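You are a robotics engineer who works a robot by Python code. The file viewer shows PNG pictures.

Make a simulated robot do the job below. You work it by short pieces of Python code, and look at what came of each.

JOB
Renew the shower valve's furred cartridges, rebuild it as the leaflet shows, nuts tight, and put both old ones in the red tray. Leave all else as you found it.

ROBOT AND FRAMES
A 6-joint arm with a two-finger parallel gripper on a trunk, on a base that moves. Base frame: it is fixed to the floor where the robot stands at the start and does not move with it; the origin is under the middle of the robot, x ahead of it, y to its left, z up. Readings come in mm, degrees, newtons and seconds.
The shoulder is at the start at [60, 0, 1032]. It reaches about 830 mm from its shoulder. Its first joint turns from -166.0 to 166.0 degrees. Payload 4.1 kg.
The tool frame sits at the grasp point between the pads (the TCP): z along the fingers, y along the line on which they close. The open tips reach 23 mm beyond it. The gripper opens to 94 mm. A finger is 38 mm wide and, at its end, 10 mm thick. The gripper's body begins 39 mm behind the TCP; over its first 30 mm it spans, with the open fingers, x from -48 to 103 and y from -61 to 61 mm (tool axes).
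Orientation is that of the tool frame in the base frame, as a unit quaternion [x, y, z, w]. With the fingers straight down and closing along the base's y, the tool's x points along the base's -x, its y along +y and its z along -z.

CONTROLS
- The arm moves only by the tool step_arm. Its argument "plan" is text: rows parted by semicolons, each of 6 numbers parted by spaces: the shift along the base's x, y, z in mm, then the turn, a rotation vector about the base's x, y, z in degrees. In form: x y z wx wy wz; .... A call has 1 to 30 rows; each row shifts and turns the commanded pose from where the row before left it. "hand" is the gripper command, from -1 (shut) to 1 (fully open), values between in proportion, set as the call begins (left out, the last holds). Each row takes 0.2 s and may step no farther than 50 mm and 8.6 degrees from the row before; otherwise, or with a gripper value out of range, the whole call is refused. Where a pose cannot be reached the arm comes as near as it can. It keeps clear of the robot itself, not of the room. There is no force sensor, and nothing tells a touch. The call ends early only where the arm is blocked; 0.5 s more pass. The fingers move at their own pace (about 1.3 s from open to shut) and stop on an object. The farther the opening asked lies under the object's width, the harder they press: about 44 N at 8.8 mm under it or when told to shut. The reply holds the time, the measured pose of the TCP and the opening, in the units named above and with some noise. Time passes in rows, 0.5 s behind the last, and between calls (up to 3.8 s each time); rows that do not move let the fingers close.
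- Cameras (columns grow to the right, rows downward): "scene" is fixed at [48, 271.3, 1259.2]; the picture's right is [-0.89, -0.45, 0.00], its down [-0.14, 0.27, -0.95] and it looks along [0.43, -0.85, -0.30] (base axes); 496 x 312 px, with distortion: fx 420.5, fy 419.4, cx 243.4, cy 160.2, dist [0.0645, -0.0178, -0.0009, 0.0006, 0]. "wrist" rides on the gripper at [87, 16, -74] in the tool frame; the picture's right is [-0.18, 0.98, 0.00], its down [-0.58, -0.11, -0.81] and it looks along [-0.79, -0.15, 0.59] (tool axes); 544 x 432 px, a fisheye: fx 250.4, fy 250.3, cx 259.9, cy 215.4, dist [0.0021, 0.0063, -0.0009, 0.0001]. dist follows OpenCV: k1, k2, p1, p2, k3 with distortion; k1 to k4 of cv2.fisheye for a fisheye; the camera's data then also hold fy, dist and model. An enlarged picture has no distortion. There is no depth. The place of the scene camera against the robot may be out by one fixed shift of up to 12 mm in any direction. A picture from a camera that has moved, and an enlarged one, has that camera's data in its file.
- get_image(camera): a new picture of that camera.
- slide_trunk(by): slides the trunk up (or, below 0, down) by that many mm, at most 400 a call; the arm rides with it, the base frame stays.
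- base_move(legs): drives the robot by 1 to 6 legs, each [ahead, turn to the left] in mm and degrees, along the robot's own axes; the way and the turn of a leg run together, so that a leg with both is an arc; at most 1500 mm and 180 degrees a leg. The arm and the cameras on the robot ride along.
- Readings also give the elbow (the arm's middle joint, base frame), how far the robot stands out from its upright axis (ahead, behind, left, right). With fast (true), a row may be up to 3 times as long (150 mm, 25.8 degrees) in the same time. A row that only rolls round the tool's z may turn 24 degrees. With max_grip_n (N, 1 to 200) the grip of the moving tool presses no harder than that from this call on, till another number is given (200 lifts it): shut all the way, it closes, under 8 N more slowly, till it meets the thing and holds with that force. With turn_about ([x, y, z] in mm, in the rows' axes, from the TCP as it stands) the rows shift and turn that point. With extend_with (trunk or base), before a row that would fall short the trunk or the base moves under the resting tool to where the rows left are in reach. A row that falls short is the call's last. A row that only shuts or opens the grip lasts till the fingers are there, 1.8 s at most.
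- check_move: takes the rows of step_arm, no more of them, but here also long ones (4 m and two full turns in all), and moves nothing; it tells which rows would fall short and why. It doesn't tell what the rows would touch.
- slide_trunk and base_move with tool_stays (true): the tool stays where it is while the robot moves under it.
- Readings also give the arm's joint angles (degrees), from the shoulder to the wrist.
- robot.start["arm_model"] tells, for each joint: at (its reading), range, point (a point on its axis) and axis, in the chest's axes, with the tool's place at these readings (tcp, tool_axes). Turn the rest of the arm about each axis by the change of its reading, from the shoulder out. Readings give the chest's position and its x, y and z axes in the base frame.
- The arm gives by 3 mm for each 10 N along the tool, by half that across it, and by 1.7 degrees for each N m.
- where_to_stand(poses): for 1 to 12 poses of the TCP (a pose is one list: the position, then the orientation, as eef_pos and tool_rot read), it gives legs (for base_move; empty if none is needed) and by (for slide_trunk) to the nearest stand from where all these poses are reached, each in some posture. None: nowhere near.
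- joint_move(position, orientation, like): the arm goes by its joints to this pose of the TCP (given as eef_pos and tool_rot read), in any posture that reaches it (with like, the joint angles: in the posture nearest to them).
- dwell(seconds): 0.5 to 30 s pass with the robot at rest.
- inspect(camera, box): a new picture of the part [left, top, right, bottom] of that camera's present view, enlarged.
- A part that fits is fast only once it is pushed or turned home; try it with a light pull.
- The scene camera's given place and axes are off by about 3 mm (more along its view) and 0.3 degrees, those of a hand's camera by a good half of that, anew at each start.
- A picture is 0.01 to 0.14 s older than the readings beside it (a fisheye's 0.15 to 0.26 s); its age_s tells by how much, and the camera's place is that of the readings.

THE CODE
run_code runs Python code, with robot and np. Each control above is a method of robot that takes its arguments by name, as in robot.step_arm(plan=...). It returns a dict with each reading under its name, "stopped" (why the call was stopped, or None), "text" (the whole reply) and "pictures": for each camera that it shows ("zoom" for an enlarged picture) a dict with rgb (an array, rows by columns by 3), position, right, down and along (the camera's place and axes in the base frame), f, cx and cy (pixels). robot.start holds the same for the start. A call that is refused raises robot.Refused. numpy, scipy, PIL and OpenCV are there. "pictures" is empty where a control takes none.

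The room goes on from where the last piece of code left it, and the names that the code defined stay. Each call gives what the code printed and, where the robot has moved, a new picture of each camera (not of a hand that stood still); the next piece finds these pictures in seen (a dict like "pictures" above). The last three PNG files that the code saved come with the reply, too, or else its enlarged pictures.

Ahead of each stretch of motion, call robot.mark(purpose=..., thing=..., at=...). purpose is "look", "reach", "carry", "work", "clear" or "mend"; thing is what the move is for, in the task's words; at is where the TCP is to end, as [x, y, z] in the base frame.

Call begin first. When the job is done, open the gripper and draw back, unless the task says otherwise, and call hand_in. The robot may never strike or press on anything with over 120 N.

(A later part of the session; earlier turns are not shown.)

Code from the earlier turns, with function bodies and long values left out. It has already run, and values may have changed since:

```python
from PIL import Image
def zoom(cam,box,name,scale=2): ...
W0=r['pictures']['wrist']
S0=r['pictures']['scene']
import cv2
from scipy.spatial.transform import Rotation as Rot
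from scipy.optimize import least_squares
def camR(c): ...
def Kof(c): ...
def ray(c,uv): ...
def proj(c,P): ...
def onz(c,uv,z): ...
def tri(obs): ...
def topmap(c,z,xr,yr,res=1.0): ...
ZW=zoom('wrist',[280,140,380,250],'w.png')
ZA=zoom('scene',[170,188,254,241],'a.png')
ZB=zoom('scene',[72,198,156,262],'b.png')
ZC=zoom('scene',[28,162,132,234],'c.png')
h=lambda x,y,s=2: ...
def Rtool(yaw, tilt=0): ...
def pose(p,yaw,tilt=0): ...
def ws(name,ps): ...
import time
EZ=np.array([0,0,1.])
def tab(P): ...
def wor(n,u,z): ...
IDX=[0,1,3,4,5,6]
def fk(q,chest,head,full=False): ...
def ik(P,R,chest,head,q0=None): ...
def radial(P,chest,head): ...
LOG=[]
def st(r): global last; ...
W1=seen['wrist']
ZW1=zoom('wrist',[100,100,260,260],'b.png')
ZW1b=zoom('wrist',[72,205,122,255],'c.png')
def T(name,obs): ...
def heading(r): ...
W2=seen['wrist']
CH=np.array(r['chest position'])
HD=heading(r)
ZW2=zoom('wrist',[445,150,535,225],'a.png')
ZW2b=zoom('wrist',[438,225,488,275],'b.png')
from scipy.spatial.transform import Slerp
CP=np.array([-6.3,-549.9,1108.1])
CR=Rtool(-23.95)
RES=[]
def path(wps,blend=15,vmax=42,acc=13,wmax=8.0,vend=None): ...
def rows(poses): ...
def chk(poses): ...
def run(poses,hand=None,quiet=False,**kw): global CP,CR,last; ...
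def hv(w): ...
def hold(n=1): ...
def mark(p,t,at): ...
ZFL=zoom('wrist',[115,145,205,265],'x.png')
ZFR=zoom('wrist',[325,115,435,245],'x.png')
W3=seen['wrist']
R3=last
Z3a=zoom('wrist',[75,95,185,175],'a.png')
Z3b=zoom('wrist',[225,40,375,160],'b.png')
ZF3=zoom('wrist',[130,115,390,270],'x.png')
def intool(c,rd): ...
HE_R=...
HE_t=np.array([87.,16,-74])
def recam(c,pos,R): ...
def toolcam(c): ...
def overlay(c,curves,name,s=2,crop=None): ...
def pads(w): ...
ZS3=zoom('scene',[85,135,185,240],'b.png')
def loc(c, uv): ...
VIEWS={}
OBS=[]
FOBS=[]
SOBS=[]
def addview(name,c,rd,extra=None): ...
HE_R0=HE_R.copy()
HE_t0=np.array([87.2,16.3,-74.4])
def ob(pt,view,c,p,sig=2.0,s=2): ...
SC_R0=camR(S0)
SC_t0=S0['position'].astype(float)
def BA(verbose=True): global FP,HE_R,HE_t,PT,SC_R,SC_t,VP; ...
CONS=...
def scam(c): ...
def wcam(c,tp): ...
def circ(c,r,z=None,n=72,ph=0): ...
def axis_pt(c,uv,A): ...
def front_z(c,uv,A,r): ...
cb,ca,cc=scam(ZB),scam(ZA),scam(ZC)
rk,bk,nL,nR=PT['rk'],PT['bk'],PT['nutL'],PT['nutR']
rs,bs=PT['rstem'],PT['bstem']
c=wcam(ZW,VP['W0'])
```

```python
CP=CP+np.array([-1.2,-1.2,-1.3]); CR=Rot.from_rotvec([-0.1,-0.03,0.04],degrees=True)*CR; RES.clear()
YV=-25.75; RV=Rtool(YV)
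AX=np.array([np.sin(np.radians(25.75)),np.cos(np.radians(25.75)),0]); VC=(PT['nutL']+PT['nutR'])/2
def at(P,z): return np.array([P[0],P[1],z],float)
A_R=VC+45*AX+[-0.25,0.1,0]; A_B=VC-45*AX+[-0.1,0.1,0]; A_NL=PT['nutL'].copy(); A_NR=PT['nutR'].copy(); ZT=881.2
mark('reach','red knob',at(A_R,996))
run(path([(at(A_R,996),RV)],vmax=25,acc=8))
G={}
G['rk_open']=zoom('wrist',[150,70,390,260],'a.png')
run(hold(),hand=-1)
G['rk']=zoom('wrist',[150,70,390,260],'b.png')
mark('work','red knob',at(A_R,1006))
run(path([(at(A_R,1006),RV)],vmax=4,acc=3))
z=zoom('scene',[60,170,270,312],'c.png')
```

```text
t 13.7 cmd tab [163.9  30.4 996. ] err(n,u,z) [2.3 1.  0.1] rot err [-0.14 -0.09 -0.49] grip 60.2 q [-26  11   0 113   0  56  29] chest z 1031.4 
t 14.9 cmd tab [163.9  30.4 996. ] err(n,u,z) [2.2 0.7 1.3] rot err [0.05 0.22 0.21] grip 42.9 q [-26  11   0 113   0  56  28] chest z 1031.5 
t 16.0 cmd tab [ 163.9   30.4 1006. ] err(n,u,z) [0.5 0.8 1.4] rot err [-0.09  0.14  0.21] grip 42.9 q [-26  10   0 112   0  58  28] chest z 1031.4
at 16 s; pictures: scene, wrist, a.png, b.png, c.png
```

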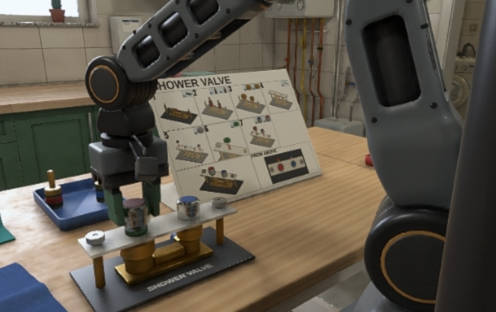

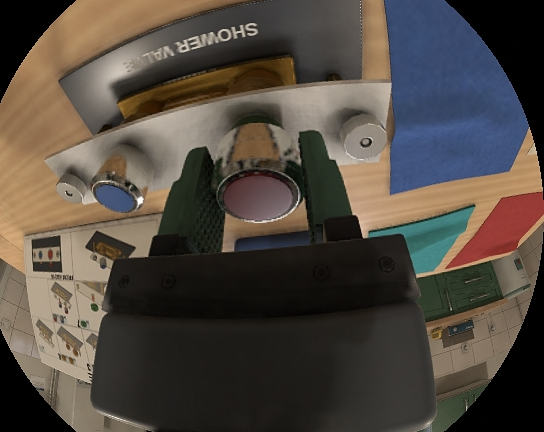

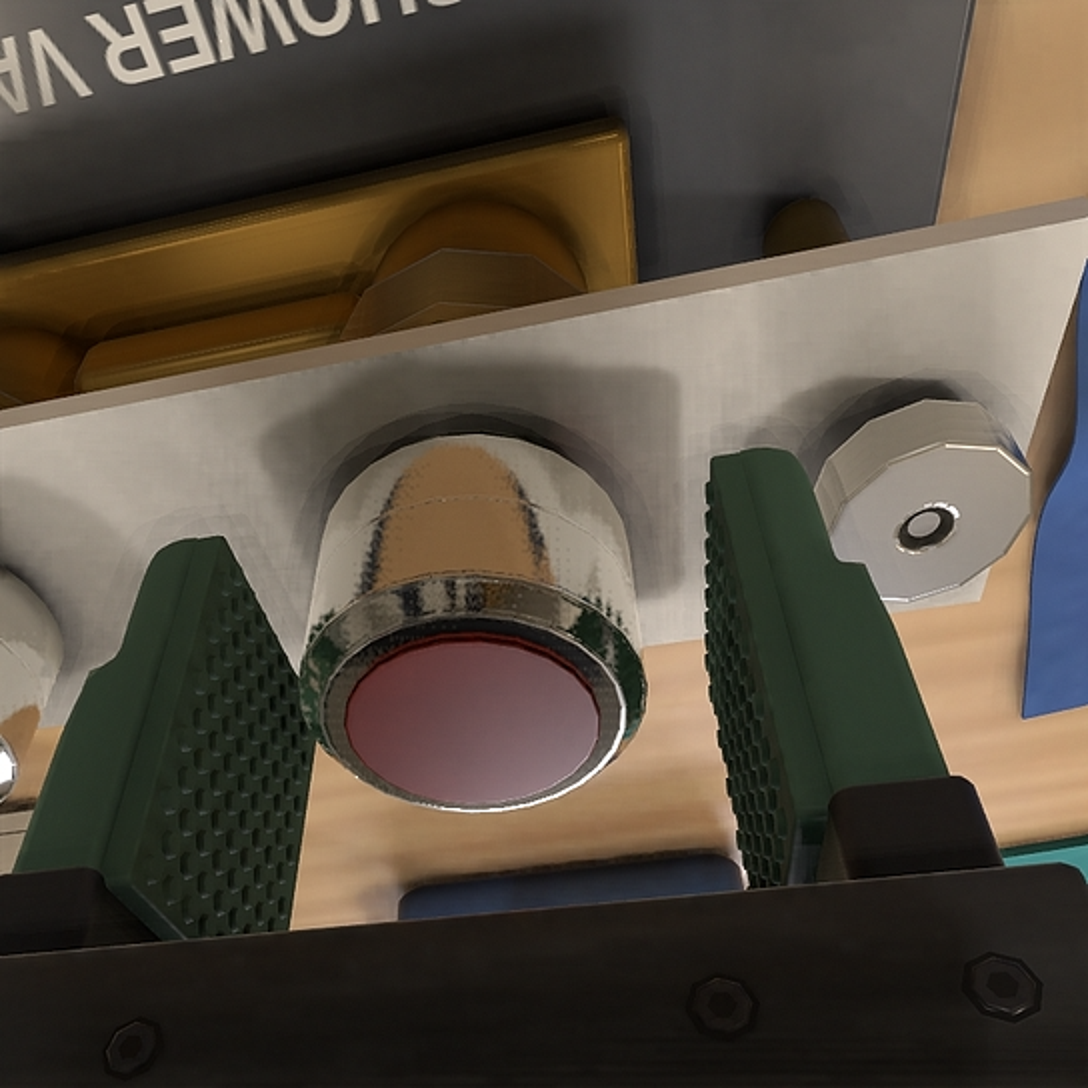

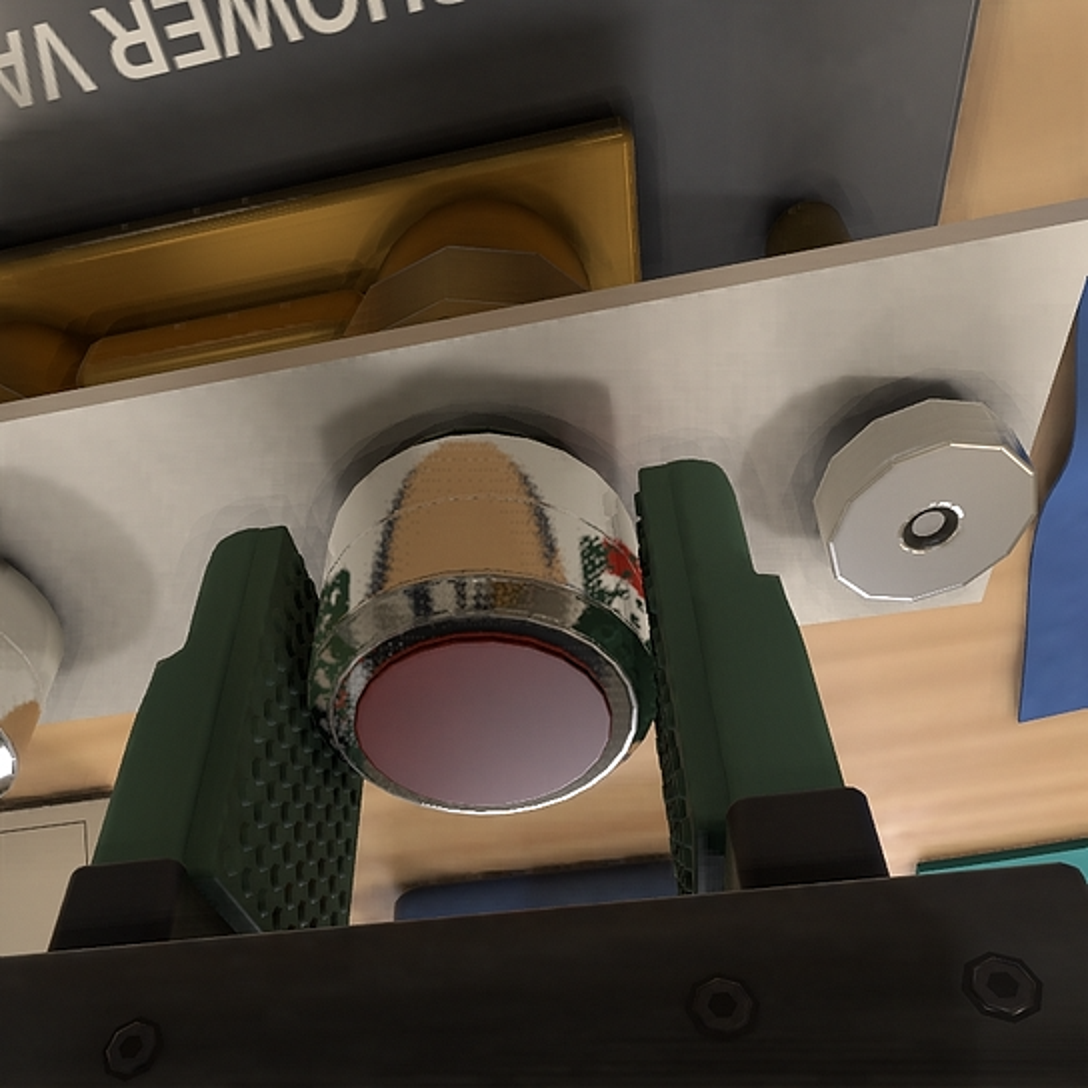

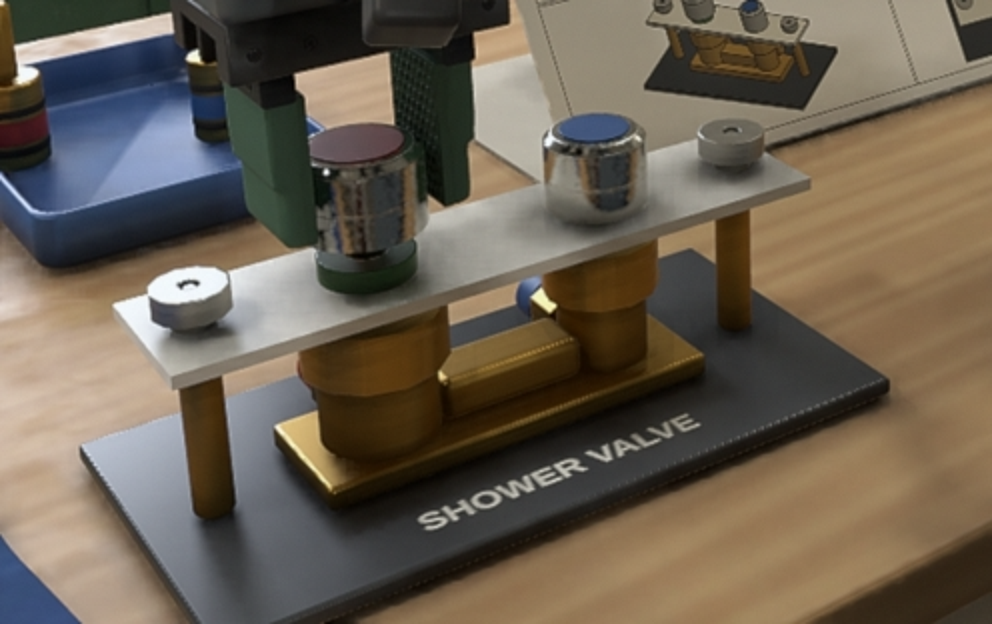

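```python
from scipy.ndimage import map_coordinates, gaussian_filter
BX=np.array([AX[1],-AX[0],0]); VC0=at(VC,0)
def vf(P): P=np.array(P,float)-VC0; return np.stack([P@BX,P@AX,P[...,2]],-1)
def fv(b,a,z): return VC0+np.multiply.outer(b,BX)+np.multiply.outer(a,AX)+np.multiply.outer(z,EZ)
for k in PT: print(k,vf(PT[k]))
def tiles(boxes=None):
    if boxes is None: boxes=[[x,y,x+110,y+110] for y in (2,92,160) for x in (62,152,242,332,400) if not (y==2 and x==400)]
    out=[]
    for b in boxes:
        z=robot.inspect(camera='wrist',box=b)['pictures']['zoom']; z['g']=gaussian_filter(z['rgb'].astype(np.float32),(0.8,0.8,0)); out.append(z)
    return out
t0=time.time(); TL=tiles(); print(time.time()-t0,[round(z['f']) for z in TL])
def rect(TL,tp,z,br,ar,res=0.25,fn=None):
    B,A=np.meshgrid(np.arange(br[1],br[0],-res),np.arange(ar[1],ar[0],-res),indexing='ij')
    P=(fn or fv)(B.ravel(),A.ravel(),np.full(B.size,z)); im=np.zeros(B.shape+(3,),np.uint8); best=np.zeros(B.shape)
    for c in TL:
        c=wcam(c,tp); uv=proj(c,P).reshape(B.shape+(2,)).astype(np.float32); ok=((P-c['position'])@camR(c)[:,2]>1).reshape(B.shape)
        m=np.minimum(uv.min(-1),543-uv.max(-1))*ok; w=m>best
        im[w]=cv2.remap(c['rgb'],uv[...,0],uv[...,1],cv2.INTER_LINEAR)[w]; best=np.maximum(best,m)
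    return im
def rdpose(r=None):
    r=r or last; return np.array(r['eef_pos'],float),Rot.from_quat(r['tool_rot']).as_matrix()
Image.fromarray(rect(TL,rdpose(),887.3,(-90,90),(-160,160))).save('a.png')
```

```text
baseFR [  69.41 -128.62  887.32]
baseNR [ -67.07 -128.48  887.33]
bk [ -0.29 -44.96 989.13]
brNR [-23.68 -73.39 896.18]
bstem [327.01 -10.96 956.61]
nutL [ -0.   104.94 972.58]
nutR [   0.   -104.94  972.55]
pFL [ 29.14 121.81 958.48]
pFR [  29.2  -121.52  958.51]
pNL [-28.76 121.71 958.49]
pNLb [-28.77 121.68 953.62]
pNR [ -28.72 -121.83  958.49]
pNRb [ -28.84 -121.76  953.83]
rk [ -0.58  44.98 997.03]
rstem [355.66  78.78 964.51]
14.1047842502594 [310, 674, 702, 505, 714, 1041, 1064, 785, 474, 823, 1141, 1161, 893, 575]
at 16 s; pictures: a.png
```

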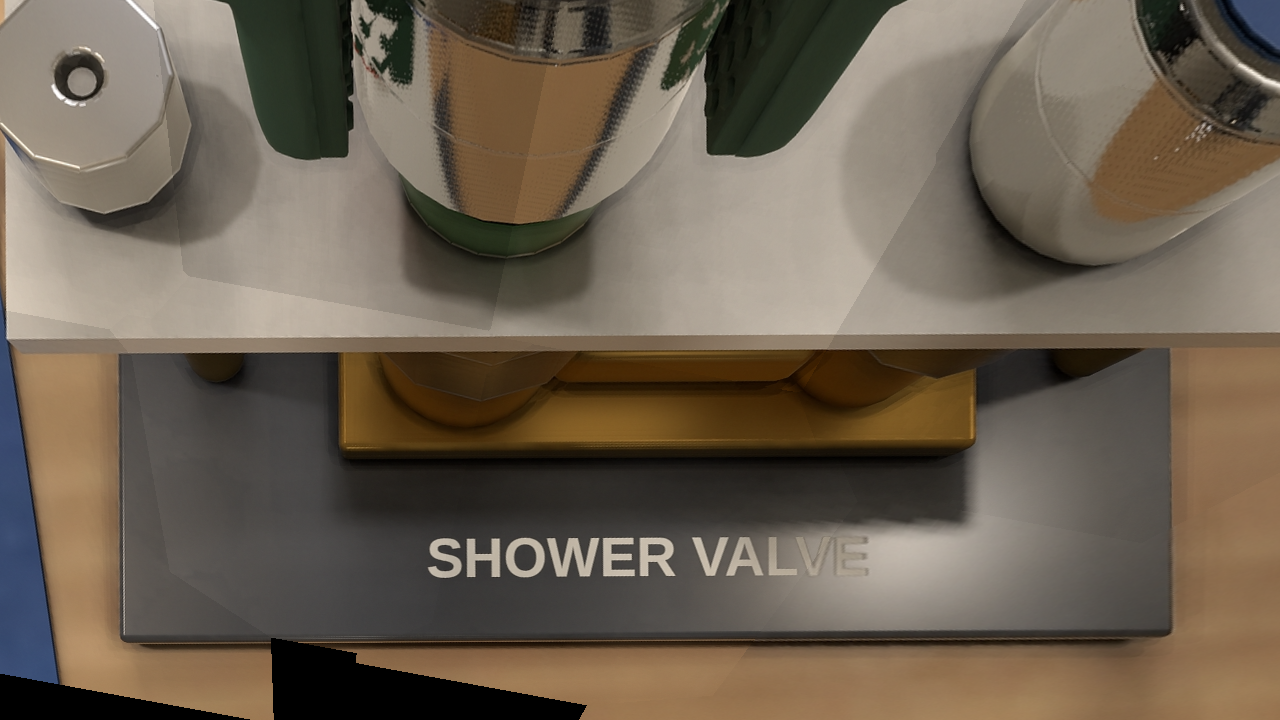

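```python
def seg(p,q,g,step=3.0,pol=0):
    p,q=np.array(p,float),np.array(q,float); L=np.linalg.norm(q-p); t=(q-p)/L
    return [(p+t*s,t,g,pol) for s in np.arange(2.5,L-2.4,step)]
def cyl_edges(A,r,z0,z1,cpos,g,step=2.0):
    d=cpos[:2]-A[:2]; D=np.linalg.norm(d); a0=np.arctan2(d[1],d[0]); o=[]
    for s in (1,-1):
        a=a0+s*np.arccos(r/D); p=A[:2]+r*np.array([np.cos(a),np.sin(a)]); o+=seg([*p,z0],[*p,z1],g+'LR'[s<0],step)
    return o
def ring_edges(A,r,z,g,n=36,a0=0,a1=360):
    return [(np.array([A[0]+r*np.cos(a),A[1]+r*np.sin(a),z]),np.array([-np.sin(a),np.cos(a),0]),g,0) for a in np.radians(np.linspace(a0,a1,n,endpoint=False))]
STATE=dict(plate=True,rk=False,bk=True,ring=True,nl=True,nr=True,br=True,bb=True,cr=True,cb=True)
MD=dict(bn=-68.3,bf=69.8,al=130.0,ar=-130.0,pn=-24.8,pl=74.5,pr=-74.5,pf=24.8,pz=896.0)
TEXT=[]
def model(cpos):
    E=[]; m=MD
    if STATE['plate']:
        b0,b1,a0,a1=m.get('plate',(-28.76,29.17,-121.7,121.75))
        if 'plate_edges' in m: E+=m['plate_edges']
        else:
            c=[fv(b0,a0,958.5),fv(b0,a1,958.5),fv(b1,a1,958.5),fv(b1,a0,958.5)]
            for i,g in enumerate(['pN','pL','pF','pR']): E+=seg(c[i],c[(i+1)%4],g)
    cv=vf(cpos); z=887.0
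    if cv[1]<m['al']: E+=seg(fv(m['bn'],m['al'],z),fv(m['bf'],m['al'],z),'bL')
    if cv[1]>m['ar']: E+=seg(fv(m['bn'],m['ar'],z),fv(m['bf'],m['ar'],z),'bR')
    if cv[0]<m['bf']: E+=seg(fv(m['bf'],m['ar'],z),fv(m['bf'],m['al'],z),'bF')
    if cv[0]>m['bn']: E+=seg(fv(m['bn'],m['ar'],z),fv(m['bn'],m['al'],z),'bN')
    z=m['pz']
    if cv[1]<m['pl']: E+=seg(fv(m['pn'],m['pl'],z),fv(m['pf'],m['pl'],z),'qL',2)
    if cv[1]>m['pr']: E+=seg(fv(m['pn'],m['pr'],z),fv(m['pf'],m['pr'],z),'qR',2)
    E+=cyl_edges(A_NL,6.95,895,952,cpos,'postL')+cyl_edges(A_NR,6.95,895,952,cpos,'postR')
    return E+TEXT
def occluded(P,tp,w,held=()):
    p,R=tp; c=p+R@HE_t; v=c-P; L=np.linalg.norm(v,axis=1,keepdims=True)
    s=np.arange(3,260,2.0)[None,:,None]; X=P[:,None]+v[:,None]/L[:,None]*np.minimum(s,L[:,None]-5); o=np.zeros(X.shape[:2],bool)
    Tt=(X-p)@R; x,y,z=Tt[...,0],np.abs(Tt[...,1]),Tt[...,2]
    o|=(abs(x)<21.5)&(y>w/2-2)&(y<w/2+16)&(z<25)&(z>-50); o|=(abs(x)<32)&(y<58)&(z<-36.5)
    for (hc,hax,hr,h0,h1) in held:
        d=Tt-hc; a=d@hax; o|=(np.linalg.norm(d-a[...,None]*hax,axis=-1)<hr+2)&(a>h0-2)&(a<h1+2)
    V=vf(X); b,a,z=V[...,0],V[...,1],V[...,2]
    def cy(a0,r,z0,z1): return (np.hypot(b,a-a0)<r+1.5)&(z>z0)&(z<z1+1.5)
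    o|=cy(45,22,887,938)|cy(-45,18,887,938)|((abs(b)<12)&(abs(a)<45)&(z<919))|((b>0)&(b<60)&(abs(abs(a)-45)<12)&(z<922))
    o|=(abs(b)<26.5)&(abs(a)<76)&(z<895)
    for sg in (1,-1): o|=cy(sg*105,4.5,887,954)|cy(sg*105,3,950,972)
    if STATE['plate']: o|=(abs(b)<30.5)&(abs(a)<123.5)&(z>952)&(z<958.4)
    for k,args in dict(rk=(45,22,966,997),bk=(-45,19,958,989),ring=(45,17,958,967),nl=(105,13,958,973),nr=(-105,13,958,973),br=(45,26,924,952),bb=(-45,22,924,952),cr=(45,6,930,985),cb=(-45,6,930,977)).items():
        if STATE[k]: o|=cy(*args)
    return o.any(1)
def find_edges(cams,E,rng,thr=4.0):
    "returns list of (sample index, ray in camera axes, offset mm)"
    P=np.array([e[0] for e in E]); Tn=np.array([e[1] for e in E]); best=np.zeros(len(E)); bi=np.full(len(E),-1)
    for i,c in enumerate(cams):
        uv=proj(c,P).reshape(-1,2); dep=(P-c['position'])@camR(c)[:,2]; H,Wd=c['rgb'].shape[:2]
        mg=np.minimum(np.minimum(uv[:,0],Wd-1-uv[:,0]),np.minimum(uv[:,1],H-1-uv[:,1])); sc=(mg>8)*(dep>5)*c['f']*np.minimum(1,mg/40)
        w=sc>best; bi[w]=i; best[w]=sc[w]
    out=[]; ss=np.linspace(-rng,rng,41)
    for i,c in enumerate(cams):
        ii=np.where(bi==i)[0]
        if not len(ii): continue
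        if 'g' not in c: c['g']=gaussian_filter(c['rgb'].astype(np.float32),(0.8,0.8,0))
        N=np.cross(Tn[ii],P[ii]-c['position']); N/=np.linalg.norm(N,axis=1)[:,None]
        prof=0
        for dt in (-0.4,0,0.4):
            X=P[ii,None]+N[:,None]*ss[None,:,None]+Tn[ii,None]*dt; uv=proj(c,X.reshape(-1,3)).reshape(len(ii),-1,2).astype(np.float32)
            prof=prof+np.stack([map_coordinates(c['g'][...,k],[uv[...,1],uv[...,0]],order=1,mode='nearest') for k in range(3)],-1)/3
        gr=np.gradient(prof,ss,axis=1)*0.25; Rc=camR(c)
        for j,k in enumerate(ii):
            g=np.linalg.norm(gr[j],axis=1) if E[k][3]==0 else gr[j].sum(1)*E[k][3]/1.7
            m=int(np.argmax(g*np.exp(-0.5*(ss/rng/1.2)**2)))
            while 0<m<40 and max(g[m-1],g[m+1])>g[m]: m+=1 if g[m+1]>g[m-1] else -1
            if m in (0,40) or g[m]<thr: continue
            den=g[m-1]-2*g[m]+g[m+1]; o=ss[m]+(0.5*(g[m-1]-g[m+1])/den*(ss[1]-ss[0]) if den<0 else 0)
            d=Rc.T@(P[k]+N[j]*o-c['position']); out.append((k,d/np.linalg.norm(d),o))
    return out
def track(TL,tp0,w,held=(),verbose=True,sp=1.0,sr=0.15,groups=None):
    p0,R0=tp0; x=np.zeros(6)
    def tpx(x): return p0+x[:3],Rot.from_rotvec(x[3:],degrees=True).as_matrix()@R0
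    for rng in (2.5,1.5,0.8,0.6):
        tp=tpx(x); E=model(tp[0]+tp[1]@HE_t)
        if groups: E=[e for e in E if groups(e[2])]
        oc=occluded(np.array([e[0] for e in E]),tp,w,held); E=[e for e,o in zip(E,oc) if not o]
        F=find_edges([wcam(c,tp) for c in TL],E,rng)
        P=np.array([E[k][0] for k,_,_ in F]); Tn=np.array([E[k][1] for k,_,_ in F]); D=np.array([d for _,d,_ in F]); gs=np.array([E[k][2] for k,_,_ in F])
        wt=np.array([min(1,np.sqrt(12/np.sum(gs==g))) for g in gs])
        def dist(x):
            p,R=tpx(x); c=p+R@HE_t; N=np.cross(Tn,P-c); N/=np.linalg.norm(N,axis=1)[:,None]
            return np.sum(N*(D@(R@HE_R).T),1)*np.linalg.norm(P-c,axis=1)
        def f(x):
            d=dist(x); s=max(0.15,rng/5); return np.r_[wt*np.sign(d)*np.sqrt(np.log1p((d/s)**2))*s/0.3,x[:3]/sp,x[3:]/sr]
        s=least_squares(f,x); x=s.x
    sd=np.sqrt(np.diag(np.linalg.inv(s.jac.T@s.jac))); d=dist(x); tp=tpx(x)
    if verbose: print('  track: valve frame',vf(tp[0]),'+-',sd[:3].round(1),'| minus cmd (b,a,z)',vf(tp[0])-vf(CP),'rot',(Rot.from_matrix(tp[1])*CR.inv()).as_rotvec(degrees=True),'| minus reading',vf(tp[0])-vf(p0))
    if verbose>1: print('  ',{str(g):(int((gs==g).sum()),round(float(np.median(d[gs==g])),2),round(float(np.median(abs(d[gs==g]-np.median(d[gs==g])))),2)) for g in np.unique(gs)})
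    return tp
HRK=[(np.zeros(3),np.array([0,0,1.]),22,-2,30)]
tp=track(TL,rdpose(),43,HRK,verbose=2)
Image.fromarray(rect(TL,tp,887.3,(-75,-25),(-70,70),0.125)).save('a.png')
```

```text
track: valve frame [   0.46   45.43 1004.97] +- [0.2 0.2 0.2] | minus cmd (b,a,z) [ 0.73  0.45 -1.03] rot [0.09 0.07 0.09] | minus reading [ 0.31 -0.38 -2.43]
   {'bL': (22, -0.23, 0.05), 'bR': (22, 0.02, 0.07), 'pF': (11, 0.04, 0.05), 'pL': (9, 0.06, 0.02), 'pN': (76, 0.03, 0.06), 'pR': (4, 0.05, 0.0), 'qL': (9, 0.25, 0.04), 'qR': (7, -0.06, 0.03)}
at 16 s; pictures: a.png
```

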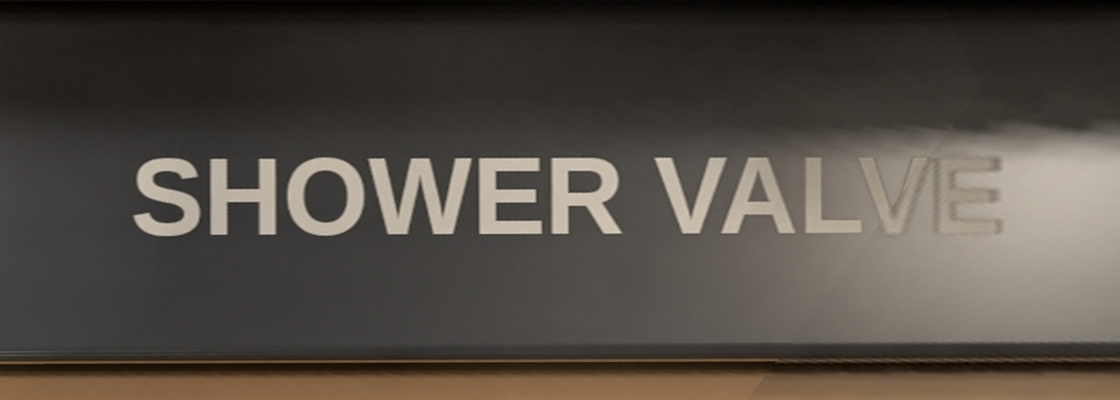

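```python
im=rect(TL,tp,887.3,(-75,-25),(-70,70),0.125); g=gaussian_filter(im.astype(float).mean(2),1.5)
gy,gx=np.gradient(g); mag=np.hypot(gx,gy); ed=cv2.Canny(cv2.GaussianBlur(im.mean(2).astype(np.uint8),(0,0),1.2),40,90)>0
ed[:150]=0; ed[242:]=0; ed[:,:120]=0; ed[:,865:]=0
TEXT=[]; used=[]
for i,j in zip(*np.nonzero(ed)):
    if used and np.min(np.hypot(*(np.array(used)-[i,j]).T))<11: continue
    n=np.array([gy[i,j],gx[i,j]])/mag[i,j]; tt=np.array([-n[1],n[0]])
    ok=all(map_coordinates(gy,[[i+s*tt[0]],[j+s*tt[1]]],order=1)[0]*n[0]+map_coordinates(gx,[[i+s*tt[0]],[j+s*tt[1]]],order=1)[0]*n[1]>0.8*mag[i,j] for s in(-4,4))
    if not ok: continue
    m=[map_coordinates(mag,[[i+s*n[0]],[j+s*n[1]]],order=1)[0] for s in(-1,0,1)]; o=np.clip(0.5*(m[0]-m[2])/(m[0]-2*m[1]+m[2]-1e-9),-1,1)
    ii,jj=i+o*n[0],j+o*n[1]; P=fv(-25-ii*0.125,70-jj*0.125,887.3); gw=-n[0]*BX-n[1]*AX
    TEXT.append((P,np.array([gw[1],-gw[0],0]),'txt'+('B' if abs(n[0])>0.7 else 'A'),1)); used.append([i,j])
print(len(TEXT)); tp=track(TL,rdpose(),43,HRK,verbose=2)
PK=dict(rk=wor(222,-225,0),bk=wor(222,-305,0),ring=wor(222,-380,0),nl=wor(78,-270,0),nr=wor(78,-410,0),br=wor(150,-225,0),bb=wor(150,-310,0))
GZ=dict(rk=996-966.5)
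dst=at(PK['rk'],ZT+GZ['rk']+0.3)
ps=path([(at(A_R,1052),None),(at(A_R,1052)*0.45+at(dst,1052)*0.55,None),(at(dst,1010),None),(dst,None)],blend=24,vend=(8,5))
print([tab(p).round().astype(int).tolist() for p,_ in ps]); chk(ps)
```

```text
264
  track: valve frame [   0.46   45.43 1004.97] +- [0.2 0.1 0.2] | minus cmd (b,a,z) [ 0.73  0.45 -1.03] rot [0.09 0.07 0.09] | minus reading [ 0.31 -0.38 -2.43]
   {'bL': (22, -0.23, 0.05), 'bR': (22, 0.02, 0.08), 'pF': (11, 0.05, 0.05), 'pL': (9, 0.06, 0.02), 'pN': (76, 0.03, 0.06), 'pR': (4, 0.05, 0.0), 'qL': (9, 0.26, 0.05), 'qR': (7, -0.06, 0.02), 'txtA': (160, -0.0, 0.01), 'txtB': (104, -0.0, 0.01)}
[[164, 30, 1013], [164, 30, 1033], [169, 10, 1052], [178, -31, 1052], [187, -72, 1052], [196, -112, 1050], [205, -151, 1037], [214, -190, 1023], [222, -223, 1002], [222, -225, 962], [222, -225, 935], [222, -225, 921], [222, -225, 915], [222, -225, 911]]
14 rows: every row is in reach
at 16 s; pictures: scene, wrist
```

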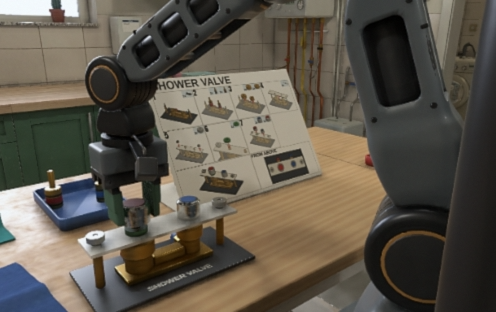

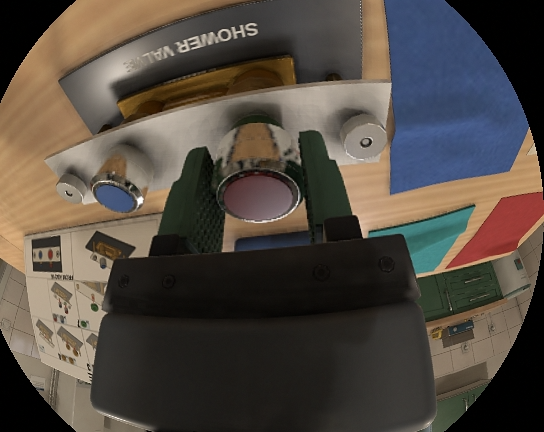

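```python
mark('carry','red knob',dst)
run(ps)
GP={}; GP['rk']=CP.copy()
G['rk_down']=zoom('wrist',[150,70,390,260],'a.png')
z=zoom('scene',[85,190,235,260],'b.png')
```

```text
t 19.1 cmd tab [ 222. -225.  911.] err(n,u,z) [0.7 0.7 0.2] rot err [0.05 0.22 0.21] grip 42.9 q [ 11  23   0 112   0  44  -9] chest z 1031.4
at 19 s; pictures: scene, wrist, a.png, b.png
```

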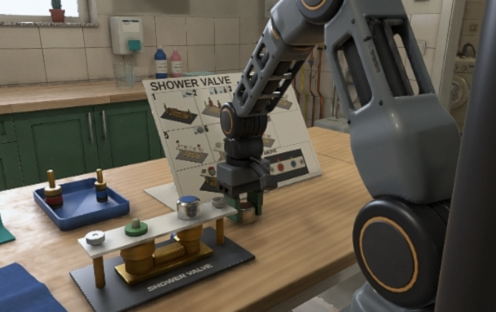

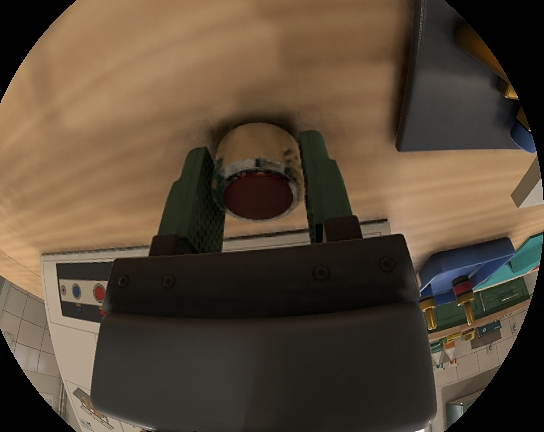

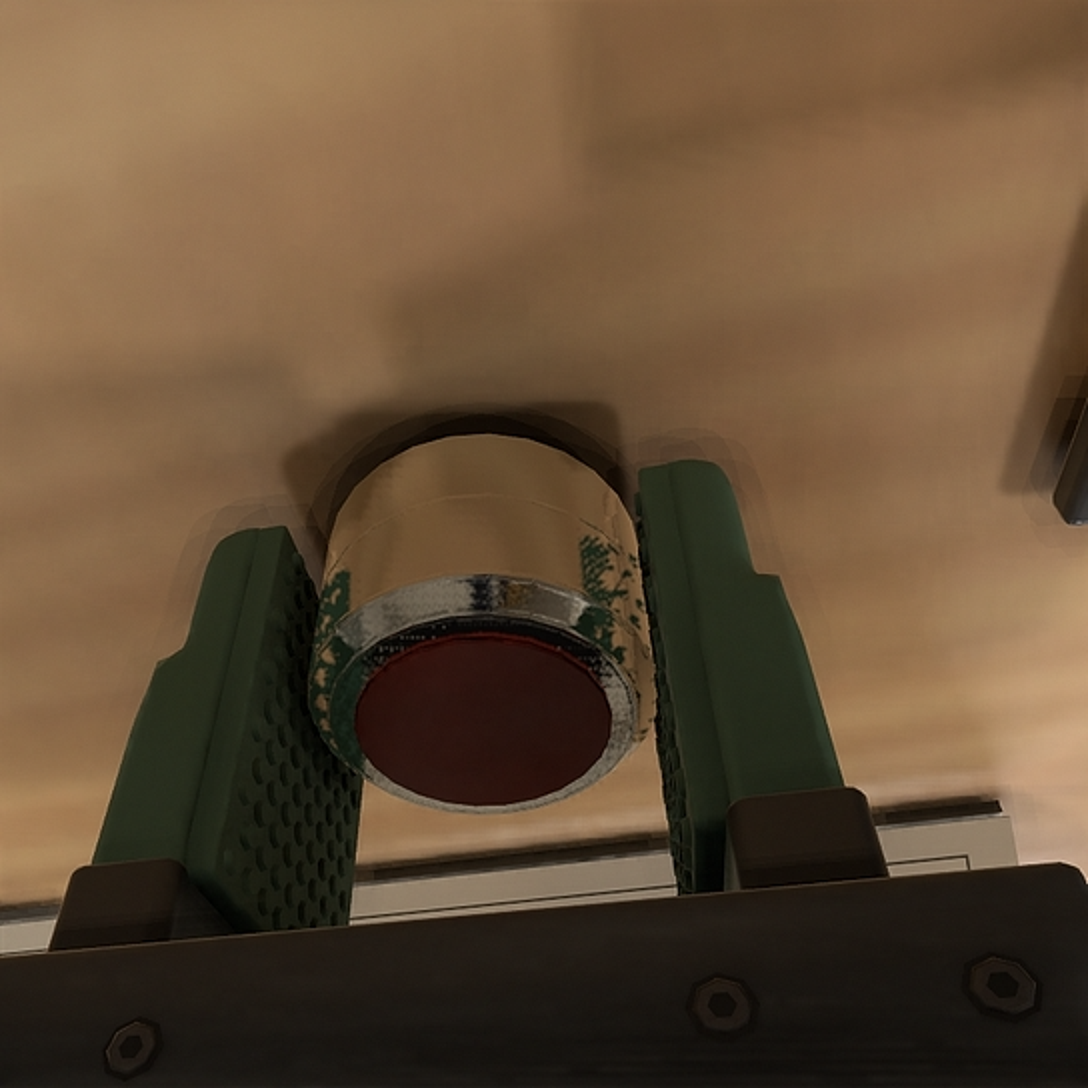

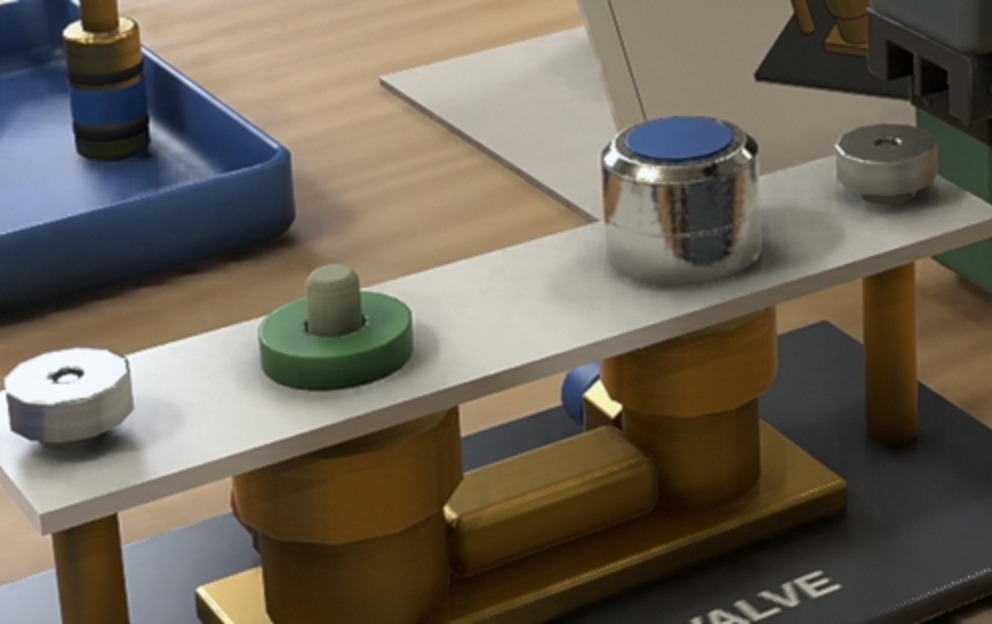

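```python
def cmdpose(): return CP.copy(),CR.as_matrix()
def lerp(a,b,f): return a*(1-f)+b*f
def to_valve(dst,R,zc,up=45):
    "from the parking area over the valve's right end to dst"
    a=CP.copy(); va,vd=vf(a),vf(dst); f=np.clip((-160-va[1])/(vd[1]-va[1]),0.15,0.85)
    return [(a+[0,0,up],None),(at(lerp(a,dst,f),zc),Slerp([0,1],Rot.concatenate([CR,R]))(min(1,f+0.2))),(at(dst,zc),R),(dst,R)]
def to_park(dst,R,zc,down=55):
    a=CP.copy(); va,vd=vf(a),vf(dst); f=np.clip((-160-va[1])/(vd[1]-va[1]),0.15,0.85)
    return [(at(a,zc),None),(at(lerp(a,dst,f),zc),Slerp([0,1],Rot.concatenate([CR,R]))(f)),(dst+[0,0,down],R),(dst,R)]
mark('clear','red knob',CP+[0,0,45])
run(hold(),hand=hv(56))
G['rk_rel']=zoom('wrist',[150,70,390,260],'x.png')
dst=at(A_B,988)
mark('reach','blue knob',dst)
ps=path(to_valve(dst,RV,1040),blend=22,vend=(8,6)); print([vf(p).round().astype(int).tolist() for p,_ in ps])
run(ps)
TL=tiles(); tp=track(TL,cmdpose(),56,verbose=2)
G['bk_open']=zoom('wrist',[150,70,390,260],'a.png')
```

```text
t 19.9 cmd tab [ 222. -225.  911.] err(n,u,z) [-0.6  1.8  1.8] rot err [0.05 0.22 0.21] grip 56.1 q [ 11  23   0 112   0  44  -9] chest z 1031.4 
[[66, -208, 917], [66, -208, 936], [64, -203, 965], [56, -184, 999], [48, -163, 1032], [33, -128, 1040], [18, -91, 1040], [4, -55, 1039], [0, -45, 1016], [0, -45, 999], [0, -45, 993], [0, -45, 988]]
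t 22.8 cmd tab [161.2 -59.5 988. ] err(n,u,z) [-0.4  1.7  3.1] rot err [0.05 0.22 0.21] grip 56.1 q [-14   6   0 121   0  54  16] chest z 1031.4 
  track: valve frame [ -0.68 -43.93 991.03] +- [0.1 0.2 0.1] | minus cmd (b,a,z) [-0.55  1.03  3.03] rot [0.32 0.   0.16] | minus reading [-0.55  1.03  3.03]
   {'bL': (13, -0.09, 0.05), 'bR': (18, 0.24, 0.26), 'pF': (26, 0.0, 0.03), 'pL': (6, 0.01, 0.01), 'pN': (80, 0.07, 0.08), 'pR': (7, 0.51, 0.01), 'postLR': (4, -0.06, 0.01), 'postRL': (3, -0.02, 0.0), 'qL': (6, -0.04, 0.02), 'qR': (11, -0.01, 0.08), 'txtA': (160, -0.19, 0.19), 'txtB': (104, -0.0, 0.05)}
at 23 s; pictures: scene, wrist, x.png, a.png
```

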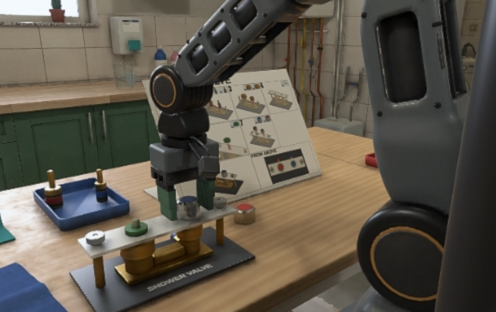

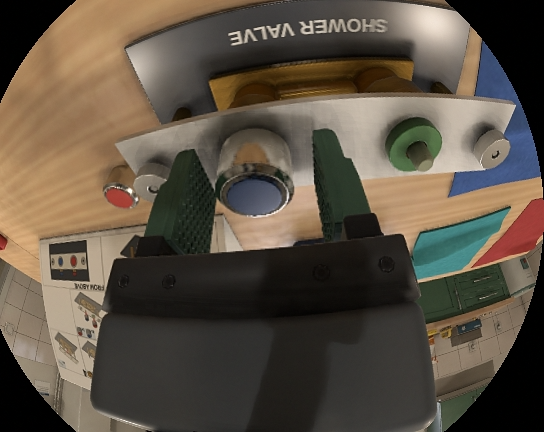

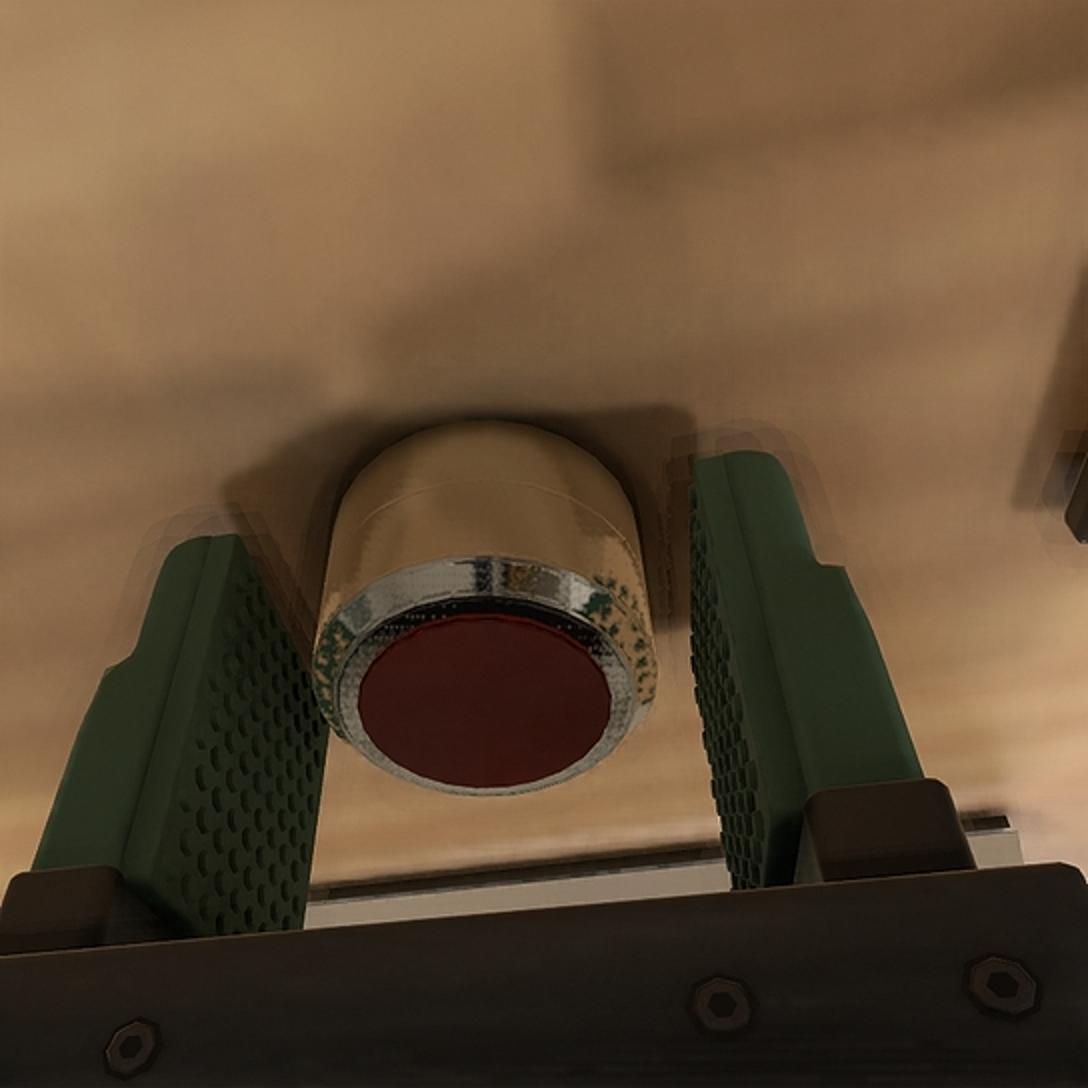

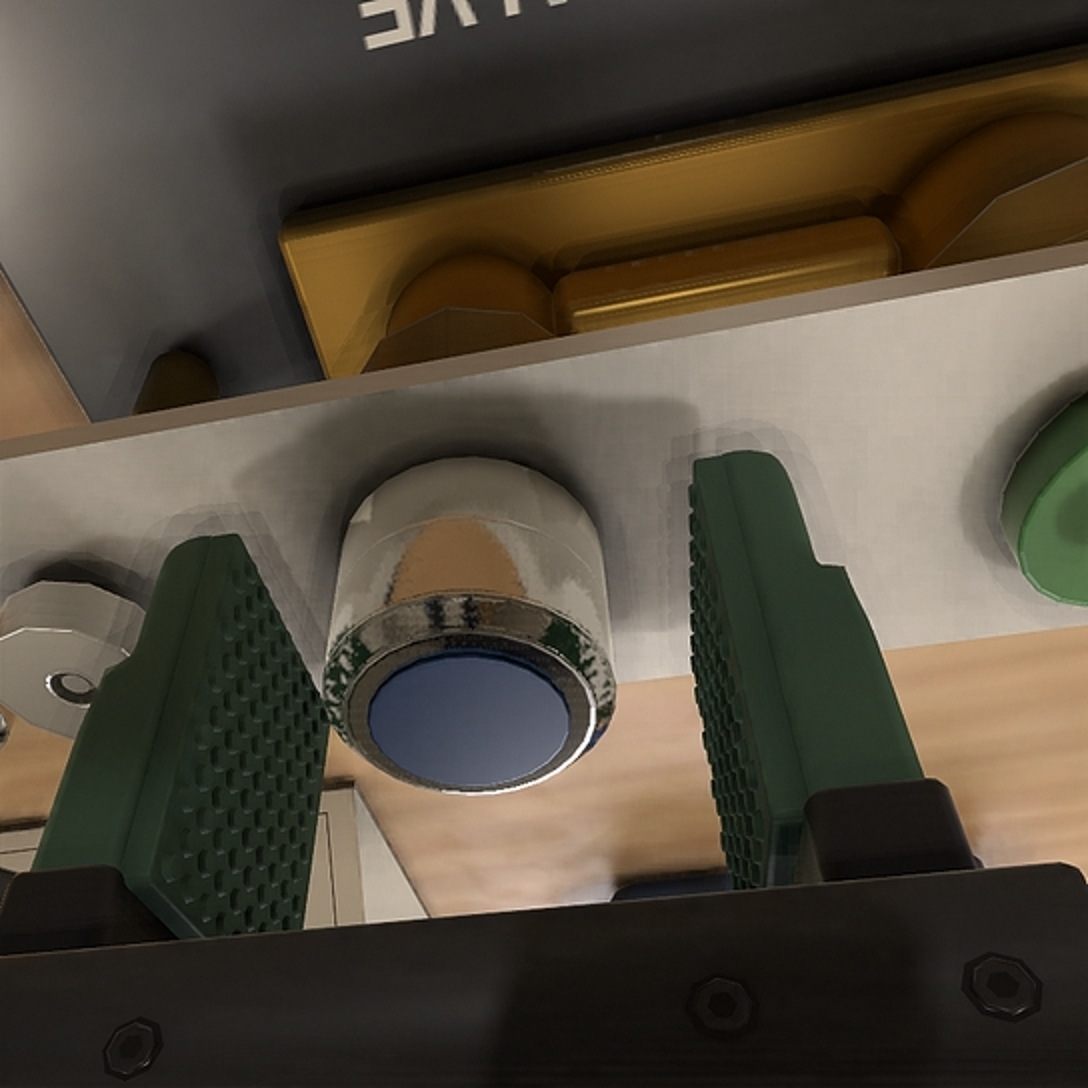

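```python
print([ (z['age_s'],z['position'].tolist()) for z in TL[:14:4]], seen['wrist']['position'],seen['wrist']['age_s'])
TL2=tiles(); print([ (z['age_s'],z['position'].tolist()) for z in TL2[:14:4]])
tp=track(TL2,rdpose(),56,verbose=2)
print([float(np.abs(a['g']-b['g']).mean().round(2)) for a,b in zip(TL,TL2)])
for x in RES: 
    q=np.array(x['q'])[IDX]; p,R=fk(q,CH,HD); print(x['t'],vf(x['cp']),'read',vf(x['cp']+x['e'])-vf(x['cp']),'fk',vf(p)-vf(x['cp']))
```

```text
[(0.236, [344.5, -194.0, 1065.9]), (0.236, [344.5, -194.0, 1065.9]), (0.236, [344.5, -194.0, 1065.9]), (0.236, [344.5, -194.0, 1065.9])] [ 344.5 -194.  1065.9] 0.236
[(0.236, [344.5, -194.0, 1065.9]), (0.236, [344.5, -194.0, 1065.9]), (0.236, [344.5, -194.0, 1065.9]), (0.236, [344.5, -194.0, 1065.9])]
  track: valve frame [ -0.6  -43.77 991.15] +- [0.2 0.2 0.2] | minus cmd (b,a,z) [-0.47  1.18  3.15] rot [0.3  0.1  0.16] | minus reading [ 0.02 -0.5   0.05]
   {'bL': (12, -0.08, 0.02), 'bR': (22, 0.38, 0.13), 'pF': (27, 0.01, 0.01), 'pL': (6, 0.04, 0.0), 'pN': (80, -0.02, 0.12), 'pR': (5, 0.55, 0.02), 'postLR': (4, 0.0, 0.01), 'postRL': (3, -0.0, 0.0), 'qL': (6, -0.1, 0.14), 'qR': (11, -0.0, 0.09), 'txtA': (159, -0.24, 0.19), 'txtB': (104, -0.0, 0.03)}
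[10.069999694824219, 0.5099999904632568, 4.880000114440918, 4.960000038146973, 0.46000000834465027, 1.5299999713897705, 1.25, 0.47999998927116394, 1.7000000476837158, 1.7699999809265137, 2.4100000858306885, 1.0099999904632568, 4.639999866485596, 1.5299999713897705]
13.7 [ -0.27  44.98 996.  ] read [2.31 1.07 0.1 ] fk [1.76 2.2  0.67]
14.9 [ -0.27  44.98 996.  ] read [2.21 0.8  1.3 ] fk [1.85 1.76 1.03]
16.0 [  -0.27   44.98 1006.  ] read [0.42 0.83 1.4 ] fk [ 1.19  1.59 -0.15]
19.1 [  66.01 -208.42  911.  ] read [0.67 0.76 0.2 ] fk [0.61 2.26 0.07]
19.9 [  66.01 -208.42  911.  ] read [-0.61  1.81  1.8 ] fk [-0.01  1.41  0.34]
22.8 [ -0.13 -44.95 988.  ] read [-0.49  1.68  3.1 ] fk [0.55 2.91 2.25]
at 23 s; pictures: 124_zoom.png, 125_zoom.png, 126_zoom.png
```

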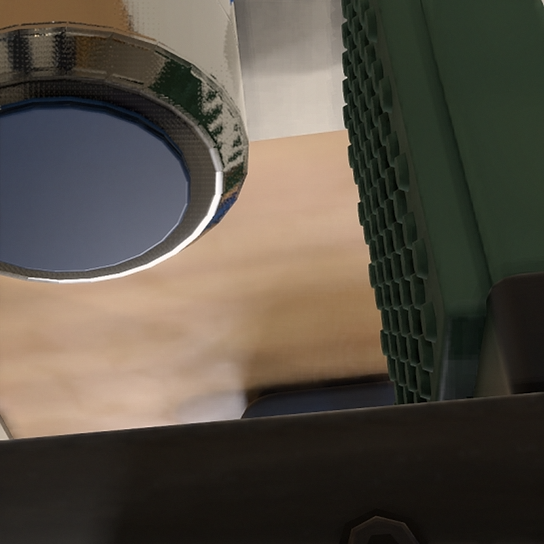

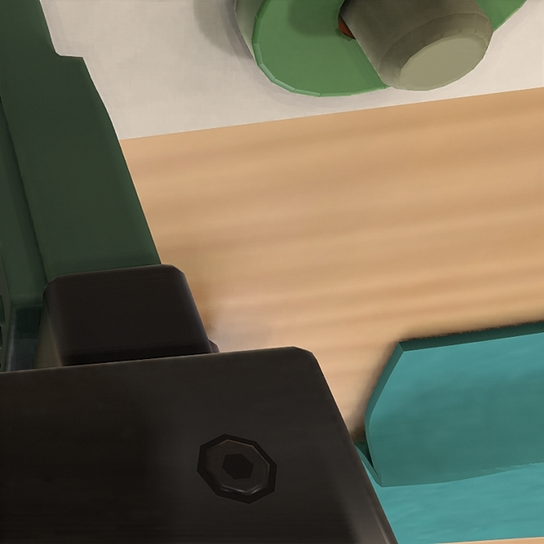

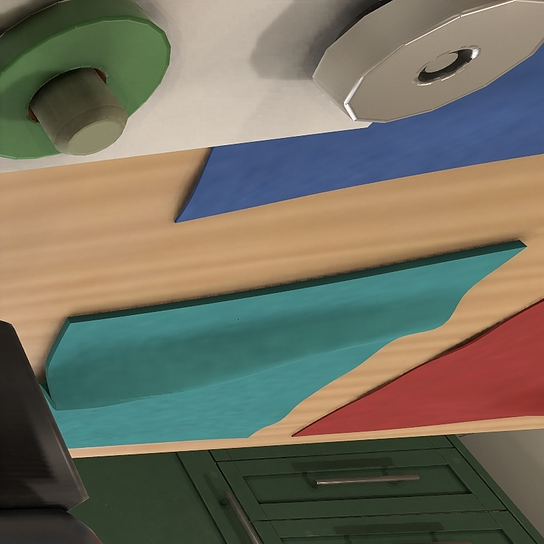

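```python
def reanchor(d,w=None):
    global CP,CR
    CP=CP+d
    for k in GP: GP[k]=GP[k]+d
    if w is not None: CR=Rot.from_rotvec(w,degrees=True)*CR
reanchor(0.8*AX+0.3*BX,[0.1,0.12,0.15])
def tail(ps,n=2): return ps+[ps[-1]]*n
def grip(P=None,R=None,hand=-1,**kw):
    ps=[] if P is None else [(np.array(P,float),R or CR)]
    return run(tail(ps,1) if ps else hold(),hand=hand,**kw)
grip(at(A_B,988),RV)
TL=tiles(); tp=track(TL,rdpose(),37,verbose=2)
G['bk']=zoom('wrist',[150,70,390,260],'a.png')
```

```text
t 23.9 cmd tab [161.2 -59.5 988. ] err(n,u,z) [-0.4 -0.1  1.2] rot err [-0.09  0.14 -0.27] grip 37.0 q [-14   6   0 121   0  53  16] chest z 1031.4 
  track: valve frame [ -0.62 -45.66 988.97] +- [0.1 0.2 0.2] | minus cmd (b,a,z) [-0.49 -0.7   0.97] rot [ 0.15  0.05 -0.29] | minus reading [-0.07 -0.64 -0.23]
   {'bL': (12, -0.12, 0.04), 'bR': (24, 0.3, 0.1), 'pF': (28, 0.02, 0.02), 'pL': (4, 0.07, 0.0), 'pN': (78, 0.02, 0.13), 'pR': (1, 0.62, 0.0), 'postLR': (4, 0.0, 0.01), 'postRL': (3, -0.03, 0.01), 'qL': (3, 0.07, 0.07), 'qR': (11, -0.02, 0.09), 'txtA': (160, -0.27, 0.22), 'txtB': (104, 0.0, 0.03)}
at 24 s; pictures: scene, wrist, a.png
```

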